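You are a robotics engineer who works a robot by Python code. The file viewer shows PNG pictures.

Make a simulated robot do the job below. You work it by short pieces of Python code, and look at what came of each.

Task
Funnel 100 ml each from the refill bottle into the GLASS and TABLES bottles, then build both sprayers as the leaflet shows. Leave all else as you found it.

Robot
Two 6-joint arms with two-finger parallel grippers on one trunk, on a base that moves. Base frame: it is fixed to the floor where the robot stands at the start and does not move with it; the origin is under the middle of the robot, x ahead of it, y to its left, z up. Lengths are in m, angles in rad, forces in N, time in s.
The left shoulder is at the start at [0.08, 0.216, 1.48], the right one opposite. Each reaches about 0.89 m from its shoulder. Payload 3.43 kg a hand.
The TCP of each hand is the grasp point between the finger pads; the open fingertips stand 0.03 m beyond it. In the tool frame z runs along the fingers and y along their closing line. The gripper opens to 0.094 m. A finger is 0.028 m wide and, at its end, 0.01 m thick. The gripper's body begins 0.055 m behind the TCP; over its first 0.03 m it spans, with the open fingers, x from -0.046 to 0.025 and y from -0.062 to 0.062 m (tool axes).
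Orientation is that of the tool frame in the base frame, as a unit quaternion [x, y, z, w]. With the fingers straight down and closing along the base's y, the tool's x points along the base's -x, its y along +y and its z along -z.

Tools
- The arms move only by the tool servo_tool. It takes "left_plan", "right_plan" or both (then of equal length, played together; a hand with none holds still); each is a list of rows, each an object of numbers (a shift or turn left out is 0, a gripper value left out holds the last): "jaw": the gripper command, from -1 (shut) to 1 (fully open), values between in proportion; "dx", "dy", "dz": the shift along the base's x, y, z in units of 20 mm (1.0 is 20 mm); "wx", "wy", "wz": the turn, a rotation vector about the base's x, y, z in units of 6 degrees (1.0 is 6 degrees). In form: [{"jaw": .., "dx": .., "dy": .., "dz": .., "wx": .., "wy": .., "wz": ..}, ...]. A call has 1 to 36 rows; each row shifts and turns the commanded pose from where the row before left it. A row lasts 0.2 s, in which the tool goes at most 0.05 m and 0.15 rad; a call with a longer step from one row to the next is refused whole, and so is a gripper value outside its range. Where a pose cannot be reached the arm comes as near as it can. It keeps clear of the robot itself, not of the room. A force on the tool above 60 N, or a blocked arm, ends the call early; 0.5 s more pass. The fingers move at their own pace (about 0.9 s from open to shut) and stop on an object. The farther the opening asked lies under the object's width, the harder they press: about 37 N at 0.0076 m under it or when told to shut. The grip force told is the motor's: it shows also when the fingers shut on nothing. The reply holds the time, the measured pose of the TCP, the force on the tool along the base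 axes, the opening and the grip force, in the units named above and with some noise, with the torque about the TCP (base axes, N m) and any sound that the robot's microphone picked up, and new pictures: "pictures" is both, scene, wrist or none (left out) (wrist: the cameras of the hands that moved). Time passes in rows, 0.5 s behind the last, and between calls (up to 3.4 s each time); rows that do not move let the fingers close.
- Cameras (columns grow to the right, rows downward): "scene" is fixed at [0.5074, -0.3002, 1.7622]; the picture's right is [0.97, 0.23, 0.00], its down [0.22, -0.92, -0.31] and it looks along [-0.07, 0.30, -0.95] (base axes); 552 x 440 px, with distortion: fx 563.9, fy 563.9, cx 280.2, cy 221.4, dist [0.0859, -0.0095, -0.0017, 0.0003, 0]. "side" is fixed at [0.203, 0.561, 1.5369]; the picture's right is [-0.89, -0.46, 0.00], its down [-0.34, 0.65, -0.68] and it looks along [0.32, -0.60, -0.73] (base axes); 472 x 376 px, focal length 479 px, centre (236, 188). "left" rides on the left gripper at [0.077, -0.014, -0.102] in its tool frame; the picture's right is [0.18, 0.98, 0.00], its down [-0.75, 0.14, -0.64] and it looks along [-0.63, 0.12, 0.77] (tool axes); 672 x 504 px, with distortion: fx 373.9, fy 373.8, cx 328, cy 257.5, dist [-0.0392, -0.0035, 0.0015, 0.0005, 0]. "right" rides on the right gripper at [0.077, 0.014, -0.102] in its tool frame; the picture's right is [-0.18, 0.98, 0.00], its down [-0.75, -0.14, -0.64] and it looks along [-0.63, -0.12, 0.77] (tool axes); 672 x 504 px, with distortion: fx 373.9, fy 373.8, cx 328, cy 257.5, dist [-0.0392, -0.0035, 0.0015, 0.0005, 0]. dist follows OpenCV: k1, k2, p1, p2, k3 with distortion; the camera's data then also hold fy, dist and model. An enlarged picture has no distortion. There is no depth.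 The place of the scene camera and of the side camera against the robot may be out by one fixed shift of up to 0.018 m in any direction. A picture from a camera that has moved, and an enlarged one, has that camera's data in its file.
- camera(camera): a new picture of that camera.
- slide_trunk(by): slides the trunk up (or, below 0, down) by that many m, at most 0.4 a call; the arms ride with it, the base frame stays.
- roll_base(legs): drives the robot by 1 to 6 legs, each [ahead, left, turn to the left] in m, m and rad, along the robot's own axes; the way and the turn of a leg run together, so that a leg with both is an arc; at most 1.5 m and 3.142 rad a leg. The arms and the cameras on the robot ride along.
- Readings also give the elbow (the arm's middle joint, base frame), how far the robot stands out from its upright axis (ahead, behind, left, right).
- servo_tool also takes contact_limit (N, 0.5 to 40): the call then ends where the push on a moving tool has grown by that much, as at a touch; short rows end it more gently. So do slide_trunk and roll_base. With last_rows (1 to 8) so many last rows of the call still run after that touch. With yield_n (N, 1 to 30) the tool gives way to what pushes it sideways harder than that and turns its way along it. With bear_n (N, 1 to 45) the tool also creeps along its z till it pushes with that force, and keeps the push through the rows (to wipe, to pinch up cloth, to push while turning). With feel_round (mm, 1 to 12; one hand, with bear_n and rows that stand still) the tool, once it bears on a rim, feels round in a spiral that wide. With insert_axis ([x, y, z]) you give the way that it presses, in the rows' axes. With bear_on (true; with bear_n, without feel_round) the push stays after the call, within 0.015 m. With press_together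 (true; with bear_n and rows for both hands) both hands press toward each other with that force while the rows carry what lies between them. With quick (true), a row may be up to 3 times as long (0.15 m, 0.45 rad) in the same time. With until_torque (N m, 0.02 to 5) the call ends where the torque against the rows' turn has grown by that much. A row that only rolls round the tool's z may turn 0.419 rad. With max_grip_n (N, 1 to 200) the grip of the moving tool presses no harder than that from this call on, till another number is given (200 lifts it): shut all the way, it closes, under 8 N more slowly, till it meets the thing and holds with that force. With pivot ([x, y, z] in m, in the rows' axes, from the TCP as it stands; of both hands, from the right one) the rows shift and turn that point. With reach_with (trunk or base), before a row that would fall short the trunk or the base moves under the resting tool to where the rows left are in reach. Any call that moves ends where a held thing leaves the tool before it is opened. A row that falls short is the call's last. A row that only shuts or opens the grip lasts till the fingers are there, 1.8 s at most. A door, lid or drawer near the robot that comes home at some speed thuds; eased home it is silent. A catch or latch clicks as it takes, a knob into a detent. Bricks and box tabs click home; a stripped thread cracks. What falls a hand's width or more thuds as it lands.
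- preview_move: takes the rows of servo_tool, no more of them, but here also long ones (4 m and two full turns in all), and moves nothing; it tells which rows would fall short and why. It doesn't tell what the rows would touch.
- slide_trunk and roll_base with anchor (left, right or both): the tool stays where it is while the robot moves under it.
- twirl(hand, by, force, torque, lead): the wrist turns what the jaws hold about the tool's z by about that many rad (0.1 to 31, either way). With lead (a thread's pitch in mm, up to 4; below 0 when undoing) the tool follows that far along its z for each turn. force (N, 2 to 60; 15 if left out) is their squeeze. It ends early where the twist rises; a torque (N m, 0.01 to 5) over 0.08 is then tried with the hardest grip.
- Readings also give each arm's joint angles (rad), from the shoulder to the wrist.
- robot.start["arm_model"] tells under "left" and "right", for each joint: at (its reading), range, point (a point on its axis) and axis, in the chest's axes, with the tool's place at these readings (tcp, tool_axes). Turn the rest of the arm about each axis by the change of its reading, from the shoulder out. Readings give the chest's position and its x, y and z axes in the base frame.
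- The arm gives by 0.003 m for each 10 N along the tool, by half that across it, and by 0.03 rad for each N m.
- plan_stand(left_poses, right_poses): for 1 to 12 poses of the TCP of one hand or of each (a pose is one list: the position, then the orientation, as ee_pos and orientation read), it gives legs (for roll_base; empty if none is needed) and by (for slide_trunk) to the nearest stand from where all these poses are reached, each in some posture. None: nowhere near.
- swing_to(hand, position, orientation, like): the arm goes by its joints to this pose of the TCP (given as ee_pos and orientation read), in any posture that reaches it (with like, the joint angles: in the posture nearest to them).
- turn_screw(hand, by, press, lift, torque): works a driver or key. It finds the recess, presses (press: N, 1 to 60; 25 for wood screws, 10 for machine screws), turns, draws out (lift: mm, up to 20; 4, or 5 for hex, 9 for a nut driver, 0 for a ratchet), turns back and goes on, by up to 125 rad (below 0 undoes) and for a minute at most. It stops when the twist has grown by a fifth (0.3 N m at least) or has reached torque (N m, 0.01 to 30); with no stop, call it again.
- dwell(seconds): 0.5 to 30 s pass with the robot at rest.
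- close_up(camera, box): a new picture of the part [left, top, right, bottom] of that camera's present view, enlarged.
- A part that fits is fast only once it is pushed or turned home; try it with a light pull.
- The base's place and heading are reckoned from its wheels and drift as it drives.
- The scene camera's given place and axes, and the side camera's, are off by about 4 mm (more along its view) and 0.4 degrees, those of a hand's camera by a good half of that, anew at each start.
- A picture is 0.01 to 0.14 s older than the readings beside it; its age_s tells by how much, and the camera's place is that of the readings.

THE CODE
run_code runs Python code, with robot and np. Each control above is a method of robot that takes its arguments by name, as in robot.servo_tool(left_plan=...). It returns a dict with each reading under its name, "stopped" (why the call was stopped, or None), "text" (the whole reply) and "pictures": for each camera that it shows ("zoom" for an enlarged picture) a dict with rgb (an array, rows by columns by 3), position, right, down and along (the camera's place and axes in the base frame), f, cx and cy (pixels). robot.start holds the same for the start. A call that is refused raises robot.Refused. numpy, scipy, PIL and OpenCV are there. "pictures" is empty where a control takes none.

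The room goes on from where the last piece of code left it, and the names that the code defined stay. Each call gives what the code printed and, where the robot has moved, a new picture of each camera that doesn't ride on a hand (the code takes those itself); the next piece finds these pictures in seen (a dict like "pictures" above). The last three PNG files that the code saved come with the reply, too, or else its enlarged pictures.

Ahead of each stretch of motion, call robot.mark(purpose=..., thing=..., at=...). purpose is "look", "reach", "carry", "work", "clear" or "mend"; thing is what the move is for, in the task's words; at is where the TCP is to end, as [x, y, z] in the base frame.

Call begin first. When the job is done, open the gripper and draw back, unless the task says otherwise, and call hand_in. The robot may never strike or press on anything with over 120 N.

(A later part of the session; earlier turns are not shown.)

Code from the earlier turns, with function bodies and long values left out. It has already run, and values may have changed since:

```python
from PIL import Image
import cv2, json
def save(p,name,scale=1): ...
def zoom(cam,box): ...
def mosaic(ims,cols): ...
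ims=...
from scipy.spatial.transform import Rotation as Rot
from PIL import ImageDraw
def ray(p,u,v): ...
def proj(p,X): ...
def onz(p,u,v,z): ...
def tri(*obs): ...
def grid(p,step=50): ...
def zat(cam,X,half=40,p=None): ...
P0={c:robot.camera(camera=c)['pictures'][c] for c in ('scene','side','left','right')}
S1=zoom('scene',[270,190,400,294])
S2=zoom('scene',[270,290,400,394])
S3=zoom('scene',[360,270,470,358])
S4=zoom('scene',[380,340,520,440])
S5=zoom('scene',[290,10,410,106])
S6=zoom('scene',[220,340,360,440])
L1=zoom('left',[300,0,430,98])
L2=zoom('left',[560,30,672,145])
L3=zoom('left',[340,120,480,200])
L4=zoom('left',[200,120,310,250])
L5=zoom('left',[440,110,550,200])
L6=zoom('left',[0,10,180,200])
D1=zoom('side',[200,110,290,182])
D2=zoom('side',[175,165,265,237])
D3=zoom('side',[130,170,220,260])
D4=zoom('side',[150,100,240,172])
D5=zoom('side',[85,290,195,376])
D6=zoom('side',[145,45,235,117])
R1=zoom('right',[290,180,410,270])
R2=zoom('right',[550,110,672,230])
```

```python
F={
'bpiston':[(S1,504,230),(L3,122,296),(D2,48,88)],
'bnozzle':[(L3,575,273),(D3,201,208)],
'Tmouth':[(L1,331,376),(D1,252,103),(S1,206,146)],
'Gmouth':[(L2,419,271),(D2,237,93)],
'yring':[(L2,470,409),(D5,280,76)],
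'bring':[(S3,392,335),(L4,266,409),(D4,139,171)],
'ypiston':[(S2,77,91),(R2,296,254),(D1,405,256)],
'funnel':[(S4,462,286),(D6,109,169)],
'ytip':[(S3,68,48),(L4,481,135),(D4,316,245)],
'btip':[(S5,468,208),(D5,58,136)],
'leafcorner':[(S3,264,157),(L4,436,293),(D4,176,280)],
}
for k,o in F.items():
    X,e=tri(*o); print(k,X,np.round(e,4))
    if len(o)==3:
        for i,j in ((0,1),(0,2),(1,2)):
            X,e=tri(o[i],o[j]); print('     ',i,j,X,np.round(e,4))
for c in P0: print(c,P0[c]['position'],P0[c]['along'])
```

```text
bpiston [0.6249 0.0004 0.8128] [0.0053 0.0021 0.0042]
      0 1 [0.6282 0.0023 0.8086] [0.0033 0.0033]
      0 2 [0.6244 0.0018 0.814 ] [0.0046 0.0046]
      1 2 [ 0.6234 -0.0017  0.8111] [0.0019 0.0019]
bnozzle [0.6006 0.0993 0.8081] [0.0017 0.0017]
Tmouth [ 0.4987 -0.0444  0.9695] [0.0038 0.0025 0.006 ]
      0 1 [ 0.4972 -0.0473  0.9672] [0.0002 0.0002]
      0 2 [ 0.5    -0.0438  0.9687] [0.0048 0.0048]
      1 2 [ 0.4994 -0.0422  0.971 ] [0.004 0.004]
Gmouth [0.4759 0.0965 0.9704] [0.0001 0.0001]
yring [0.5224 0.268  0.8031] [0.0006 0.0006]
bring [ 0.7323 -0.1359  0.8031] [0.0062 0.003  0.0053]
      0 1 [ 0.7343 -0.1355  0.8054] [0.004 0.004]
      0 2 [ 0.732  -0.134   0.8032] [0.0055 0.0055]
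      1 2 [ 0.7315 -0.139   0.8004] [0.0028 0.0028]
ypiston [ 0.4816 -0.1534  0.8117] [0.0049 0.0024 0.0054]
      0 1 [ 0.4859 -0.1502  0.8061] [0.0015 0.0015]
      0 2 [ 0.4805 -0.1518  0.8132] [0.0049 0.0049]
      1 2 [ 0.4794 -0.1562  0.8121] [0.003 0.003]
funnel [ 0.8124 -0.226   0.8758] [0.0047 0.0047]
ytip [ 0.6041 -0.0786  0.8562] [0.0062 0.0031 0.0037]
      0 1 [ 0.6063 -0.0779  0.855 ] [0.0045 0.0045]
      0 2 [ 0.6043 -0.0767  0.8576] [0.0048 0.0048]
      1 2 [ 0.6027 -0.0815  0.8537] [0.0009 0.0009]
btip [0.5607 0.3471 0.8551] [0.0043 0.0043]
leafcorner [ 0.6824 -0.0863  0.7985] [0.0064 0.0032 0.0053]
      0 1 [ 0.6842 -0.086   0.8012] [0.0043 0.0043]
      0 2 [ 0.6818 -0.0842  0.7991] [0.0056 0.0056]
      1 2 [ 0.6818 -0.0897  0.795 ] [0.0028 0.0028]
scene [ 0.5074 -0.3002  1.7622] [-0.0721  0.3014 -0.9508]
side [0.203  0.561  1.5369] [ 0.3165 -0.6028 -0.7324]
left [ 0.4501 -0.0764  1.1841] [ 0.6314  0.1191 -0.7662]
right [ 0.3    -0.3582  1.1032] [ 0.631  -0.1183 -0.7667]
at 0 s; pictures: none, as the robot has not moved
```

```python
AM=robot.start['arm_model']
def rotm(ax,a):
    x,y,z=ax; c=np.cos(a); s=np.sin(a); C=1-c
    return np.array([[c+x*x*C,x*y*C-z*s,x*z*C+y*s],[y*x*C+z*s,c+y*y*C,y*z*C-x*s],[z*x*C-y*s,z*y*C+x*s,c+z*z*C]])
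ARM={}
for h in AM:
    m=AM[h]; ARM[h]=dict(at=np.array(m['at']),rng=np.array(m['range']),pt=np.array(m['point']),ax=np.array([np.array(a)/max(np.linalg.norm(a),1e-9) for a in m['axis']]),tcp=np.array(m['tcp']),R=Rot.from_matrix(np.array(m['tool_axes']).T).as_matrix())
def fk(h,q,chest=(0,0,1.48),full=False):
    m=ARM[h]; R=np.eye(3); t=np.array(chest,float); pts=[];axs=[];Ts=[]
    for i in range(7):
        pts.append(R@m['pt'][i]+t); axs.append(R@m['ax'][i])
        if i!=2:
            Ri=rotm(m['ax'][i],q[i]-m['at'][i]); t=t+R@(m['pt'][i]-Ri@m['pt'][i]); R=R@Ri
        Ts.append((R,t))
    p=R@m['tcp']+t; Rt=R@m['R']
    return (p,Rt,np.array(pts),np.array(axs)) if full else (p,Rt)
IDX=[0,1,3,4,5,6]
def ik(h,p,R,q0,chest=(0,0,1.48),it=60,lim=True):
    q=np.array(q0,float); m=ARM[h]
    for k in range(it):
        pp,RR,pts,axs=fk(h,q,chest,True)
        e=np.r_[p-pp,0.3*Rot.from_matrix(R@RR.T).as_rotvec()]
        if np.linalg.norm(e)<1e-5: break
        J=np.array([np.r_[np.cross(axs[i],pp-pts[i]),0.3*axs[i]] for i in IDX]).T
        dq=J.T@np.linalg.solve(J@J.T+1e-5*np.eye(6),e)
        n=np.abs(dq).max()
        if n>0.4: dq*=0.4/n
        q[IDX]+=dq
        if lim: q=np.clip(q,m['rng'][:,0],m['rng'][:,1])
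    return q,float(np.linalg.norm(e))
for h in AM:
    p,R,pts,axs=fk(h,robot.start[h+'_joint angles'],robot.start['chest position'],True)
    print(h,p,robot.start[h+'_ee_pos']); print(np.linalg.norm(pts[3]-pts[1]),np.linalg.norm(pts[5]-pts[3]),np.linalg.norm(p-pts[5]))
    p,R,pts,axs=fk(h,np.zeros(7),(0,0,0),True); print(p,pts,axs,R,sep='\n')
Z1=zoom('side',[232,45,302,101]); Z2=zoom('side',[232,85,302,141]); Z3=zoom('side',[225,40,330,140]); Z4=zoom('left',[0,140,170,300])
save(mosaic([grid(s) for s in (Z1,Z2,Z3,Z4)],2),'a.png',1.3)
```

```text
left [ 0.5277 -0.0612  1.0827] [0.5281, -0.0619, 1.0826]
0.3643179106220281 0.3197375329860415 0.20500004879636224
[ 0.0799  0.2156 -0.8848]
[[ 0.0797  0.2158  0.1021]
 [ 0.0797  0.2158  0.0002]
 [ 0.0797  0.2157 -0.1085]
 [ 0.1167  0.2157 -0.3622]
 [ 0.0798  0.2157 -0.4639]
 [ 0.0798  0.2157 -0.6798]
 [ 0.0798  0.2156 -0.7498]]
[[-0.0002  0.0001  1.    ]
 [-0.0001 -1.      0.0001]
 [ 0.      0.      0.    ]
 [-0.0001 -1.      0.0001]
 [-0.0002  0.0002  1.    ]
 [-0.0001 -1.      0.0001]
 [-0.0001  0.      1.    ]]
[[-1.      0.0002  0.0001]
 [ 0.0002  1.     -0.    ]
 [-0.0001 -0.     -1.    ]]
right [ 0.375  -0.3723  1.0005] [0.377, -0.3718, 0.999]
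0.364264189840286 0.31974430360114686 0.20500002439024234
[ 0.0798 -0.2156 -0.8848]
[[ 0.0797 -0.2155  0.1021]
 [ 0.0797 -0.2155  0.0002]
 [ 0.0797 -0.2155 -0.1084]
 [ 0.1168 -0.2155 -0.3622]
 [ 0.0797 -0.2155 -0.4638]
 [ 0.0798 -0.2156 -0.6798]
 [ 0.0798 -0.2156 -0.7498]]
[[ 0.0002 -0.0001 -1.    ]
 [-0.     -1.      0.0001]
 [ 0.      0.      0.    ]
 [-0.     -1.      0.0001]
 [ 0.0002 -0.0001 -1.    ]
 [ 0.     -1.      0.0001]
 [ 0.0002 -0.0001 -1.    ]]
[[-1.      0.      0.0002]
 [ 0.      1.     -0.0001]
 [-0.0002 -0.0001 -1.    ]]
at 0 s; pictures: a.png
```

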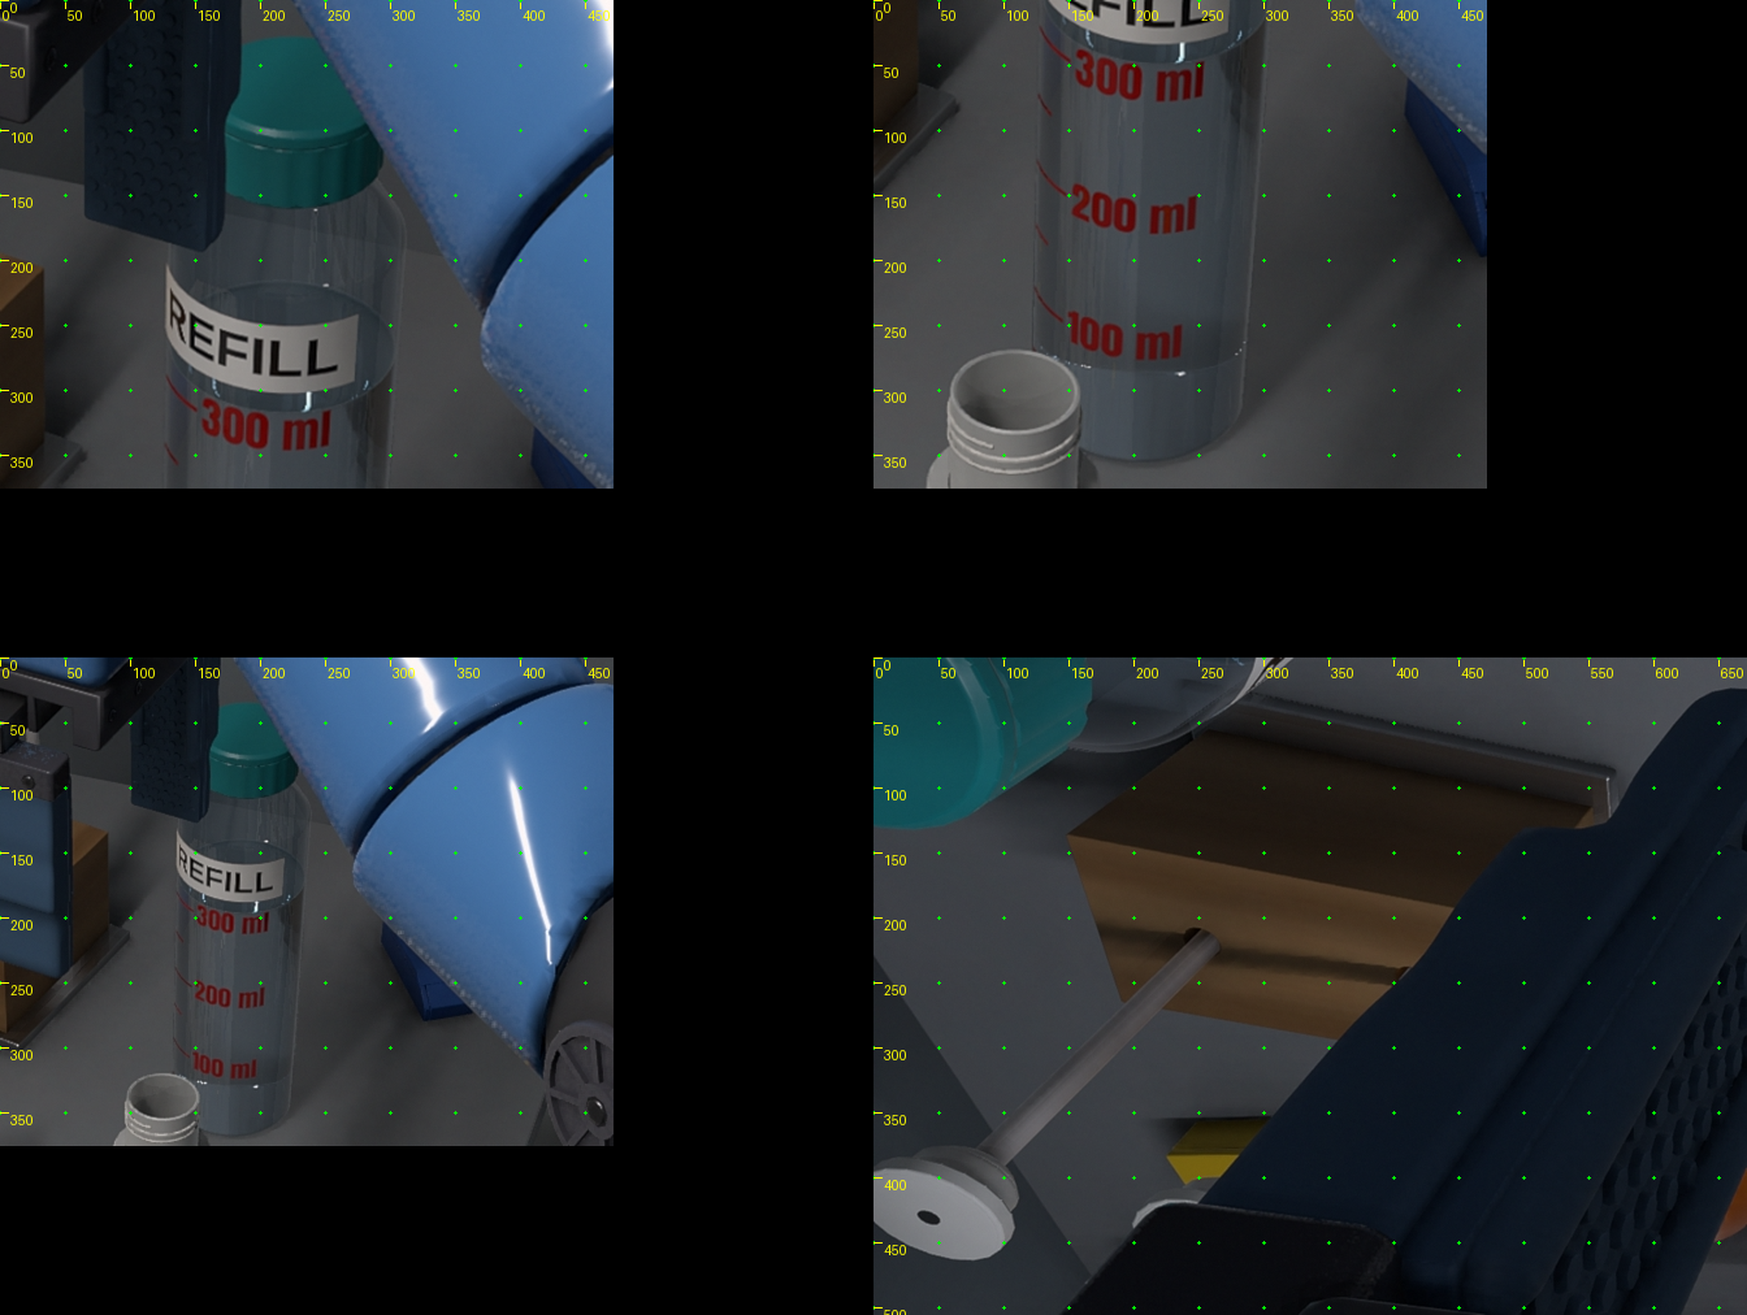

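```python
from scipy.optimize import least_squares
CAMS=['scene','side','left','right']
def tag(p,c): p['cam']=c; return p
for p in (S1,S2,S3,S4,S5,S6,P0['scene']): tag(p,'scene')
for p in (D1,D2,D3,D4,D5,D6,Z1,Z2,Z3,P0['side']): tag(p,'side')
for p in (L1,L2,L3,L4,L5,L6,Z4,P0['left']): tag(p,'left')
for p in (R1,R2,P0['right']): tag(p,'right')
_lastfull={}
def cam(c):
    p=tag(robot.camera(camera=c)['pictures'][c],c); _lastfull[c]=p
    p['Rf']=np.array([p['right'],p['down'],p['along']]).T
    return p
def zoom(c,box):
    z=tag(robot.close_up(camera=c,box=[float(b) for b in box])['pictures']['zoom'],c)
    return z
print(S1['along'],P0['scene']['along'],S1['f'],S1['cx'],S1['cy'],L1['along'],P0['left']['along'],L1['position'],P0['left']['position'])
CAL={c:np.zeros(6) for c in CAMS}; CAL['shift']=np.zeros(3)
def corr(p,cal=None):
    cal=cal or CAL
    c=p['cam']; R=np.array([p['right'],p['down'],p['along']]).T
    pos=np.array(p['position'])+R@cal[c][:3]+(cal['shift'] if c in('scene','side') else 0)
    R2=R@Rot.from_rotvec(cal[c][3:]).as_matrix()
    q=dict(p); q.update(position=pos,right=R2[:,0],down=R2[:,1],along=R2[:,2]); return q
F['rcap']=[(S2,272,341),(Z1,227,67)]
F['tube2']=[(Z4,42,430),(S4,192,448)]
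F['rackFR']=[(S1,51,366),(D1,412,294)]
F['holderFL']=[(S4,46,200),(Z4,565,92),(D4,359,103)]
def BA(F,zfix={},verbose=True,sig=None):
    names=list(F); X0=[tri(*[(corr(p),u,v) for p,u,v in F[n]])[0] for n in names]
    def unpack(x):
        cal={c:x[6*i:6*i+6] for i,c in enumerate(CAMS)}; cal['shift']=x[24:27]
        return cal,x[27:].reshape(-1,3)
    def res(x):
        cal,X=unpack(x); r=[]
        for c in CAMS:
            s=(0.003,0.005) if c in('scene','side') else (0.0017,0.003)
            r+=list(cal[c][:3]/s[0])+list(cal[c][3:]/s[1])
        r+=list(cal['shift']/0.008)
        for n,Xi in zip(names,X):
            for p,u,v in F[n]:
                o,d=ray(corr(p,cal),u,v); D=np.linalg.norm(Xi-o)
                r+=list(np.cross(Xi-o,d)/(0.00025+0.0004*D))
            if n in zfix: r.append((Xi[2]-zfix[n])/0.0003)
        return np.array(r)
    x0=np.r_[np.concatenate([CAL[c] for c in CAMS]),CAL['shift'],np.ravel(X0)]
    s=least_squares(res,x0,x_scale=0.001,loss='soft_l1',f_scale=2.0); cal,X=unpack(s.x)
    out=dict(zip(names,X))
    if verbose:
        print('cost',s.cost)
        for c in cal: print(c,cal[c])
        for n in names:
            print(n,out[n],[ (p['cam'][:2],round(1000*float(np.linalg.norm(np.cross(out[n]-ray(corr(p,cal),u,v)[0],ray(corr(p,cal),u,v)[1]))),1)) for p,u,v in F[n]])
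    return cal,out
cal,PT=BA(F); CAL.update(cal)
def ONZ(p,u,v,z): return onz(corr(p),u,v,z)
def TRI(*obs): return tri(*[(corr(p),u,v) for p,u,v in obs])
def PROJ(p,X): return proj(corr(p),X)
```

```text
[-0.0721  0.3014 -0.9508] [-0.0721  0.3014 -0.9508] 2401.8 43.5 133.7 [ 0.6314  0.1191 -0.7662] [ 0.6314  0.1191 -0.7662] [ 0.4501 -0.0764  1.1841] [ 0.4501 -0.0764  1.1841]
cost 9.406712707163512
scene [-0.0014  0.0002 -0.0007  0.0004 -0.0003 -0.0012]
side [-0.0003 -0.0002  0.0004  0.0018 -0.0079  0.0016]
left [-0.0006  0.0007  0.0007  0.0022 -0.0015 -0.0002]
right [ 0.0005 -0.0008 -0.0006  0.0009  0.0009 -0.0004]
shift [-0.0059 -0.0077  0.0033]
bpiston [ 0.6216 -0.0043  0.8192] [('sc', 0.6), ('le', 0.3), ('si', 0.2)]
bnozzle [0.5999 0.0952 0.8146] [('le', 0.1), ('si', 0.3)]
Tmouth [ 0.4959 -0.0491  0.9753] [('le', 0.1), ('si', 0.5), ('sc', 0.3)]
Gmouth [0.476  0.0913 0.9755] [('le', 0.0), ('si', 0.1)]
yring [0.5227 0.2624 0.8076] [('le', 0.1), ('si', 0.1)]
bring [ 0.7293 -0.1395  0.808 ] [('sc', 0.4), ('le', 0.2), ('si', 0.5)]
ypiston [ 0.4781 -0.1585  0.8177] [('sc', 0.2), ('ri', 0.1), ('si', 0.2)]
funnel [ 0.8099 -0.2318  0.8806] [('sc', 0.4), ('si', 0.5)]
ytip [ 0.6007 -0.0826  0.8619] [('sc', 0.6), ('le', 0.6), ('si', 0.9)]
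btip [0.5564 0.3406 0.8606] [('sc', 0.0), ('si', 0.0)]
leafcorner [ 0.6793 -0.0904  0.8043] [('sc', 0.4), ('le', 0.3), ('si', 0.7)]
rcap [ 0.5579 -0.2487  1.0032] [('sc', 0.2), ('si', 0.3)]
tube2 [ 0.6994 -0.3108  0.9663] [('le', 0.1), ('sc', 0.1)]
rackFR [ 0.4551 -0.1095  0.8484] [('sc', 0.3), ('si', 0.3)]
holderFL [ 0.6674 -0.2317  0.8046] [('sc', 0.2), ('le', 0.2), ('si', 0.3)]
at 0 s; pictures: none, as the robot has not moved
```

```python
ZT=0.800
print('yshroud',[ONZ(D6,u,v,z) for u,v,z in ((215,108,0.815),(262,114,0.815),(171,208,0.803),(221,215,0.803))])
print('ynozzle',ONZ(D6,179,64,0.814))
print('bshroud',[ONZ(R1,u,v,z) for u,v,z in ((114,409,0.816),(228,476,0.816),(300,226,0.816),(412,301,0.816))])
print('btrigger',[ONZ(D5,u,v,0.815) for u,v in ((347,223),(370,218),(383,308),(435,358))],[ONZ(S5,u,v,0.815) for u,v in ((92,213),(146,241),(182,281),(207,293),(195,300))])
print('ytrigger',[ONZ(L5,u,v,0.815) for u,v in ((487,156),(511,156),(461,287),(483,294),(390,388),(415,397),(355,436),(394,450))])
print('tube1',ONZ(S4,213,290,0.9663),np.linalg.norm(ONZ(S4,175,290,0.9663)-ONZ(S4,251,290,0.9663)))
print('funnel rim',[ONZ(S4,u,v,0.803) for u,v in ((301,280),(400,384),(385,190),(490,295))], 'spout d',np.linalg.norm(ONZ(S4,447,286,0.8806)-ONZ(S4,478,286,0.8806)))
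print('cap d',np.linalg.norm(ONZ(S2,201,341,1.001)-ONZ(S2,341,341,1.001)))
print('mouth d',np.linalg.norm(ONZ(L1,204,376,.9753)-ONZ(L1,458,376,.9753)),np.linalg.norm(ONZ(L1,214,376,.9753)-ONZ(L1,452,376,.9753)))
print('ring d',np.linalg.norm(ONZ(S3,333,335,.808)-ONZ(S3,452,335,.808)),np.linalg.norm(ONZ(S3,349,335,.808)-ONZ(S3,435,335,.808)))
sc=P0['scene']; sd=P0['side']
print('table edge',[ONZ(sc,u,v,ZT) for u,v in ((276,25),(230,438),(500,40),(530,320))],ONZ(P0['right'],204,186,ZT),ONZ(sd,173,54,ZT),ONZ(sd,290,262,ZT))
print('leaflet bottom',ONZ(sc,418,85,0.804),ONZ(sd,82,313,0.804))
print('leaflet top',TRI((sd,101,37),(sc,575,275)))
print('rack',[ONZ(sc,u,v,0.8484) for u,v in ((282,276),(342,281))],[ONZ(sd,u,v,0.8484) for u,v in ((185,246),(239,262))])
print('holder',[ONZ(S4,u,v,0.862) for u,v in ((97,213),(227,250))])
def px(p,X): return np.linalg.norm(np.array(X)-corr(p)['position'])
# refill body
for v in (20,150,300):
    pass
def axis_pt(p,u,v,xy):
    o,d=ray(corr(p),u,v); t=((np.array(xy)-o[:2])@d[:2])/(d[:2]@d[:2]); X=o+t*d
    return X[2],float(np.linalg.norm(X[:2]-xy))
RB=PT['rcap'][:2]
print('refill sides',[axis_pt(Z2,u,v,RB) for u,v in ((125,100),(298,100),(123,250),(287,250))],[axis_pt(Z1,u,v,RB) for u,v in ((311,180),(294,120))])
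print('funnel profile',[axis_pt(D6,u,v,PT['funnel'][:2]) for u,v in ((97,170),(122,170),(101,222),(131,222),(50,295),(204,295),(75,255),(165,250))])
print('T bottle',[axis_pt(D1,u,v,PT['Tmouth'][:2]) for u,v in ((213,105),(291,105),(200,160),(302,160),(161,270),(338,270))])
Z5=zoom('side',[145,75,200,119]); Z6=zoom('scene',[440,365,520,440]);Z7=zoom('side',[185,120,235,160]);Z8=zoom('scene',[350,25,400,70])
save(mosaic([grid(s) for s in (Z5,Z6,Z7,Z8)],2),'a.png',1.3)
```

```text
yshroud [array([ 0.8533, -0.3818,  0.815 ]), array([ 0.8285, -0.3882,  0.815 ]), array([ 0.8356, -0.3098,  0.803 ]), array([ 0.8099, -0.3163,  0.803 ])]
ynozzle [ 0.8937 -0.4101  0.814 ]
bshroud [array([ 0.526 , -0.4175,  0.816 ]), array([ 0.5452, -0.4004,  0.816 ]), array([ 0.4934, -0.379 ,  0.816 ]), array([ 0.512 , -0.3626,  0.816 ])]
btrigger [array([0.4623, 0.3041, 0.815 ]), array([0.4558, 0.2984, 0.815 ]), array([0.4327, 0.3251, 0.815 ]), array([0.4063, 0.3319, 0.815 ])] [array([0.4053, 0.3337, 0.815 ]), array([0.4304, 0.3257, 0.815 ]), array([0.4491, 0.3103, 0.815 ]), array([0.4605, 0.3071, 0.815 ]), array([0.4563, 0.3026, 0.815 ])]
ytrigger [array([0.5592, 0.1463, 0.815 ]), array([0.5584, 0.1507, 0.815 ]), array([0.5842, 0.1548, 0.815 ]), array([0.5848, 0.1597, 0.815 ]), array([0.6069, 0.1518, 0.815 ]), array([0.6078, 0.1577, 0.815 ]), array([0.6183, 0.15  , 0.815 ]), array([0.6198, 0.1594, 0.815 ])]
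tube1 [ 0.6986 -0.2601  0.9663] 0.025475114595978152
funnel rim [array([ 0.7731, -0.2381,  0.803 ]), array([ 0.8171, -0.2681,  0.803 ]), array([ 0.8016, -0.1952,  0.803 ]), array([ 0.8481, -0.226 ,  0.803 ])] spout d 0.011510879135839655
cap d 0.043162656017639835
mouth d 0.026676584056813717 0.024996168777850124
ring d 0.03948636551936206 0.028536363682140915
table edge [array([0.3215, 0.3989, 0.8   ]), array([ 0.4337, -0.3721,  0.8   ]), array([0.759 , 0.4631, 0.8   ]), array([ 0.8744, -0.0736,  0.8   ])] [ 0.4437 -0.5002  0.8   ] [ 0.932  -0.4352  0.8   ] [0.3497 0.0644 0.8   ]
leaflet bottom [0.6204 0.3271 0.804 ] [0.6195 0.3257 0.804 ]
leaflet top (array([ 0.8217, -0.0676,  1.0653]), [0.002836485184188116, 0.0028364851841882607])
rack [array([ 0.4555, -0.1095,  0.8484]), array([ 0.5538, -0.0944,  0.8484])] [array([0.5185, 0.1517, 0.8484]), array([0.4177, 0.1372, 0.8484])]
holder [array([ 0.6771, -0.2364,  0.862 ]), array([ 0.7275, -0.2382,  0.862 ])]
refill sides [(np.float64(0.8888075967044049), 0.029360320985768056), (np.float64(0.8911445294405874), 0.02830119233278644), (np.float64(0.8246843952228978), 0.029088253473489496), (np.float64(0.8272590636864642), 0.02795831885379778)] [(np.float64(0.9642060632308289), 0.02843409608461245), (np.float64(0.9854925138841796), 0.021914223154704787)]
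funnel profile [(np.float64(0.8810325520808339), 0.00596448207288185), (np.float64(0.8796190719329127), 0.005380351313752346), (np.float64(0.8525875283509914), 0.007441784537576968), (np.float64(0.8507855688493583), 0.006418635541006115), (np.float64(0.8154314908430123), 0.03621411240750694), (np.float64(0.8054856962826249), 0.036772251565411175), (np.float64(0.8360464702769637), 0.02167306442942285), (np.float64(0.8332805318484795), 0.020661955582162043)]
T bottle [(np.float64(0.9744437678575941), 0.014081854092945078), (np.float64(0.9748534488723007), 0.013107649655873205), (np.float64(0.9491322419865856), 0.018711312756528375), (np.float64(0.9497084068443177), 0.017596807178822865), (np.float64(0.895689704517634), 0.03341714888127594), (np.float64(0.8968730662715686), 0.03234011349253139)]
at 0 s; pictures: a.png
```

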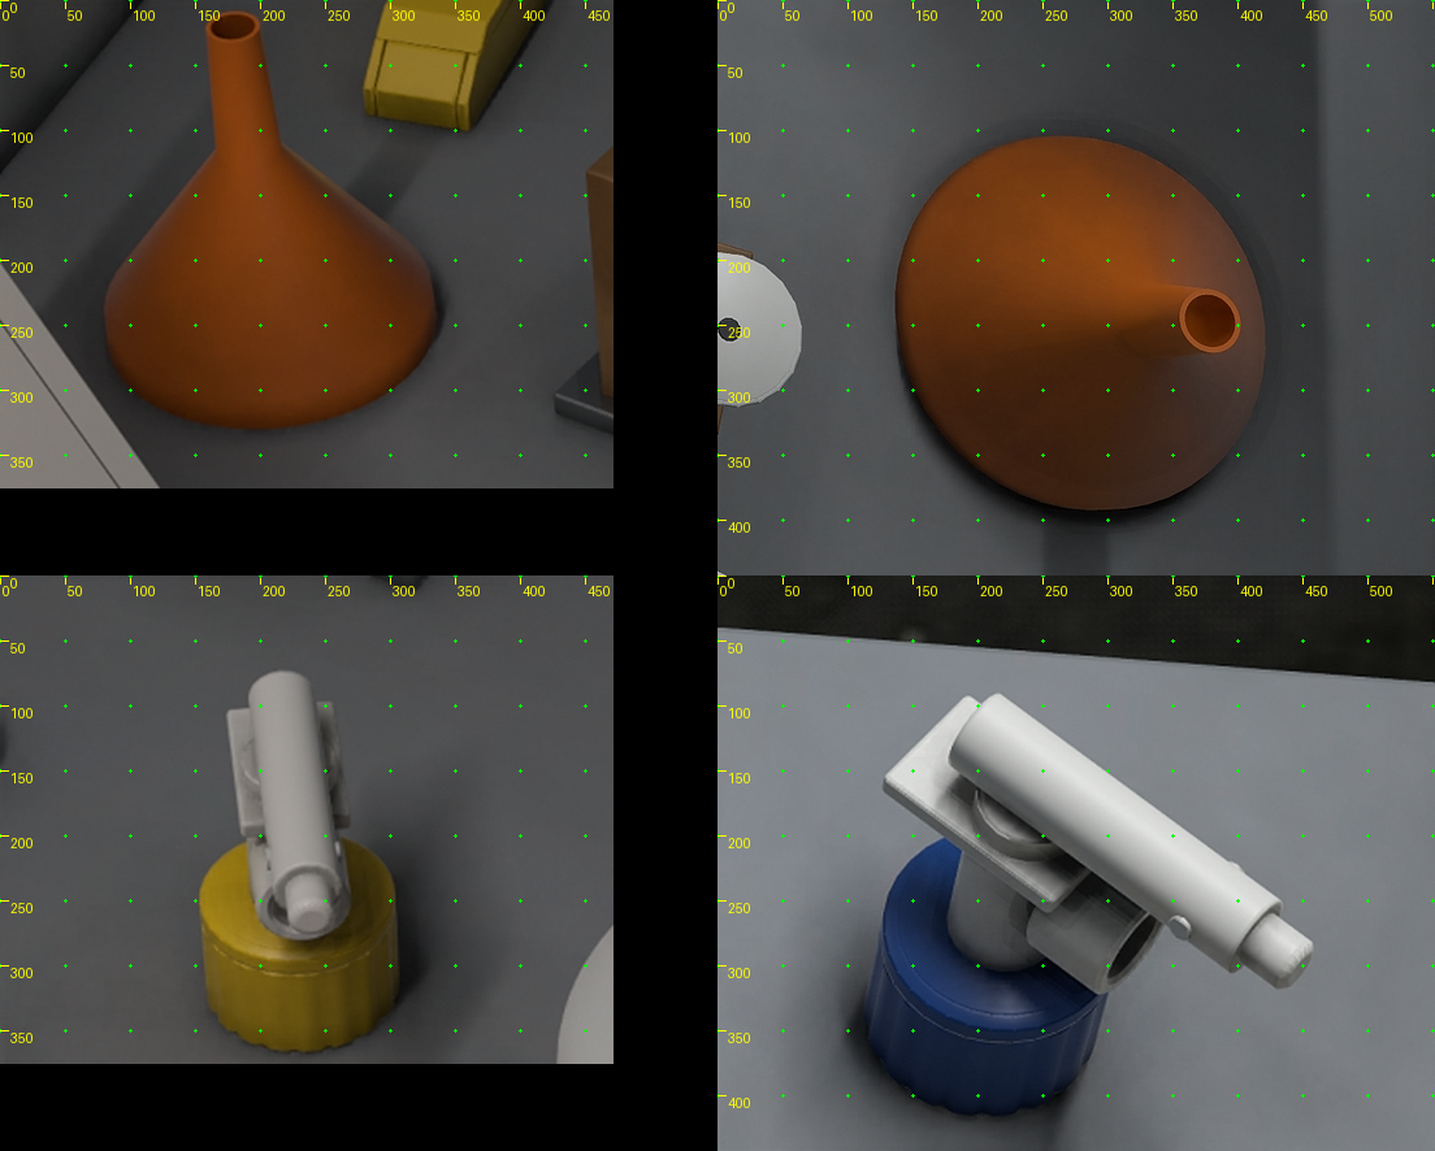

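```python
G1=zoom('scene',[255,140,415,270]); G2=zoom('side',[175,0,285,115]); G3=zoom('side',[335,0,425,80]); G4=zoom('scene',[120,340,240,440]); G5=zoom('scene',[100,140,300,400]); G6=zoom('side',[260,180,472,376])
def draw(p,pts,col=(255,0,0),r=2,lines=False):
    q=dict(p); im=Image.fromarray(p['rgb']).copy(); d=ImageDraw.Draw(im)
    uv=np.atleast_2d(PROJ(p,pts))
    if lines: d.line([tuple(x) for x in uv],fill=col,width=1)
    else:
        for u,v in uv: d.ellipse([u-r,v-r,u+r,v+r],outline=col)
    q['rgb']=np.array(im); return q
def pose(r,h): return np.array(r[h+'_ee_pos']),Rot.from_quat(r[h+'_orientation']).as_matrix()
def toolpts(p,R,w=0.094):
    L=[[sx*0.014,sy*w/2,0.03] for sx in(-1,1) for sy in (-1,1)]+[[x,y,z] for x in(-0.046,0.025) for y in(-0.062,0.062) for z in (-0.055,-0.085)]+[[0.077,-0.014,-0.102],[0,0,-0.205]]
    return p+np.array(L)@R.T
pl=toolpts(*pose(robot.start,'left')); pr=toolpts(*pose(robot.start,'right'))
save(mosaic([grid(s) for s in (draw(G1,pl),draw(G2,pl),draw(G3,pr),draw(G4,pr),G5,G6)],3),'a.png',1.2)
for z in (0.1,0.2,0.3): print(z,[ONZ(sc,u,v,z) for u,v in ((228,215),(215,280),(190,345))])
rc=P0['right']
print([ONZ(rc,u,v,z) for z in(0.3,0.4) for u,v in ((303,80),(520,8))])
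print('dark table',[ONZ(rc,u,v,z) for z in(0.5,0.75) for u,v in ((205,150),(130,0),(0,228))], TRI((rc,205,150),(sd,362,75)))
```

```text
0.1 [array([0.2102, 0.2023, 0.1   ]), array([ 0.2263, -0.0057,  0.1   ]), array([ 0.2079, -0.2059,  0.1   ])]
0.2 [array([0.2276, 0.1716, 0.2   ]), array([ 0.2427, -0.0239,  0.2   ]), array([ 0.2255, -0.2121,  0.2   ])]
0.3 [array([0.245 , 0.1409, 0.3   ]), array([ 0.2592, -0.0421,  0.3   ]), array([ 0.243 , -0.2183,  0.3   ])]
[array([ 0.4901, -0.4452,  0.3   ]), array([ 0.4349, -0.0257,  0.3   ]), array([ 0.4663, -0.4343,  0.4   ]), array([ 0.418, -0.067,  0.4  ])]
dark table [array([ 0.5213, -0.6129,  0.5   ]), array([ 0.2942, -0.6327,  0.5   ]), array([ 0.5955, -1.0947,  0.5   ]), array([ 0.4292, -0.5071,  0.75  ]), array([ 0.2962, -0.5186,  0.75  ]), array([ 0.4727, -0.7892,  0.75  ])] (array([ 0.3881, -0.453 ,  0.881 ]), [0.006708108408431638, 0.006708108408431584])
at 0 s; pictures: a.png
```

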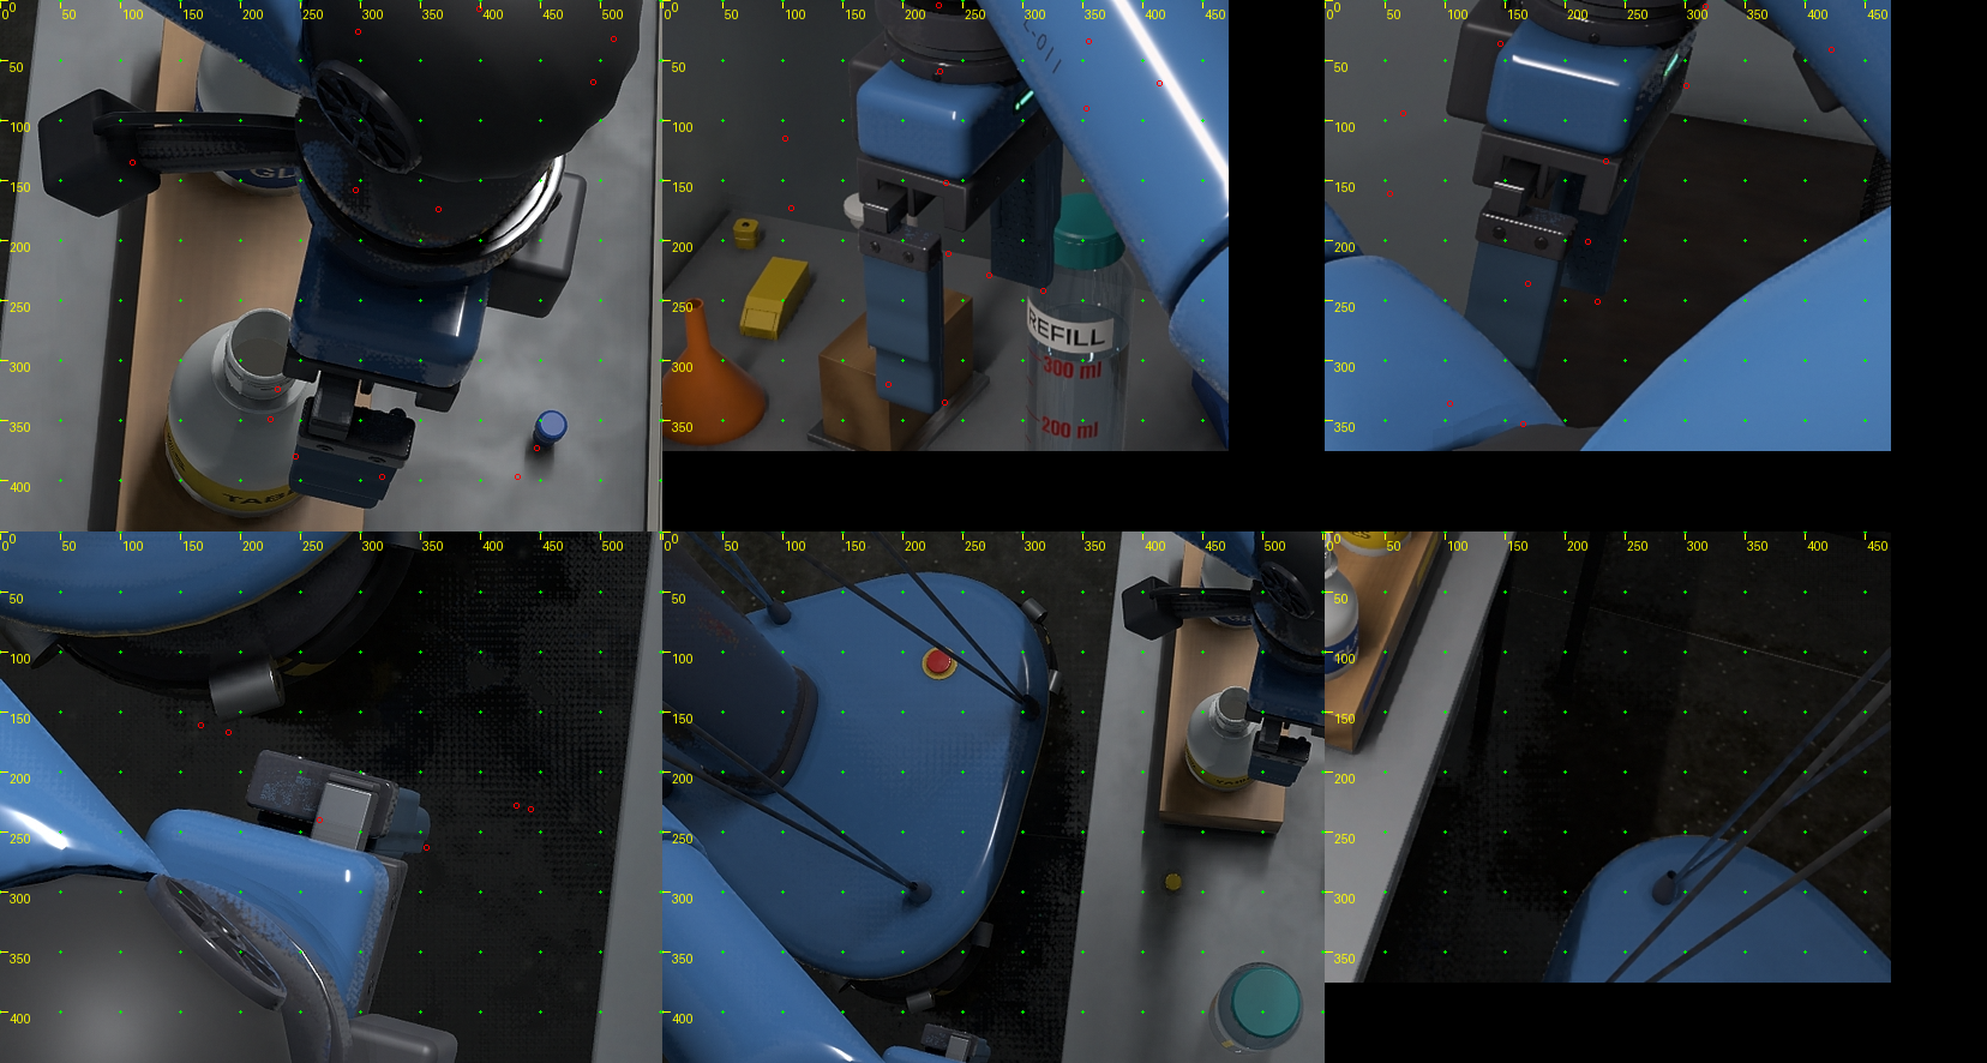

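```python
for s in (1,1,3,3):
    r=robot.dwell(seconds=s); print(s,r['right_force'],r['left_force'],r['right_wrist_torque'],r['right_ee_pos'],r['right_orientation'],r['left_ee_pos'])
print(r['text']); print(r.keys())
```

```text
1 [-0.9, -0.1, 0.2] [-0.5, 0.2, 0.0] [0.03, -0.02, 0.01] [0.377, -0.3718, 0.999] [0.001, 1.0, -0.001, 0.0] [0.5281, -0.0619, 1.0826]
1 [0.6, -0.7, 0.3] [-0.5, 0.6, 1.7] [-0.02, 0.01, 0.01] [0.377, -0.3718, 0.999] [0.001, 1.0, -0.001, 0.0] [0.5281, -0.0619, 1.0826]
3 [-0.1, 0.2, -0.9] [0.1, -0.1, 0.0] [0.01, 0.0, -0.01] [0.377, -0.3718, 0.999] [0.001, 1.0, -0.001, 0.0] [0.5281, -0.0619, 1.0826]
3 [-0.7, 0.9, -0.1] [-0.6, -0.3, 0.5] [-0.02, 0.02, 0.02] [0.377, -0.3718, 0.999] [0.001, 1.0, -0.001, 0.0] [0.5281, -0.0619, 1.0826]
time: 8.0
left_ee_pos: [0.5281, -0.0619, 1.0826]
left_orientation: [0.0, 1.0, -0.001, 0.0]
left_force: [-0.6, -0.3, 0.5]
left_mean force: [0.13, -0.11, -0.01]
left_wrist_torque: [-0.01, 0.03, -0.01]
left_width: 0.0941
left_gripper_force: 0.0
left_joint angles: [-0.553, 0.553, 0.0, 1.44, 0.0, -1.993, 0.553]
left_elbow: [0.2694, 0.0956, 1.1908]
right_ee_pos: [0.377, -0.3718, 0.999]
right_orientation: [0.001, 1.0, -0.001, 0.0]
right_force: [-0.7, 0.9, -0.1]
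right_mean force: [-0.02, 0.24, -0.1]
right_wrist_torque: [-0.02, 0.02, 0.02]
right_width: 0.0939
right_gripper_force: 0.0
right_joint angles: [0.487, -0.026, 0.0, 1.993, 0.0, -1.969, -0.485]
right_elbow: [0.1061, -0.2305, 1.1195]
trunk travel left (down, up): [-0.811, 0.029]
robot x, y, heading: [0.0016, 0.0014, -0.001]
stands out: [0.582, 0.332, 0.312, 0.434]
chest position: [-0.0003, -0.0002, 1.48]
chest axes: [[1.0, 0.0, -0.0002], [0.0, 1.0, 0.0001], [0.0002, -0.0001, 1.0]]
dict_keys(['stopped', 'text', 'time', 'left_ee_pos', 'left_orientation', 'left_force', 'left_mean force', 'left_wrist_torque', 'left_width', 'left_gripper_force', 'left_joint angles', 'left_elbow', 'right_ee_pos', 'right_orientation', 'right_force', 'right_mean force', 'right_wrist_torque', 'right_width', 'right_gripper_force', 'right_joint angles', 'right_elbow', 'trunk travel left (down, up)', 'robot x, y, heading', 'stands out', 'chest position', 'chest axes', 'pictures'])
at 8 s; pictures: scene, side
```

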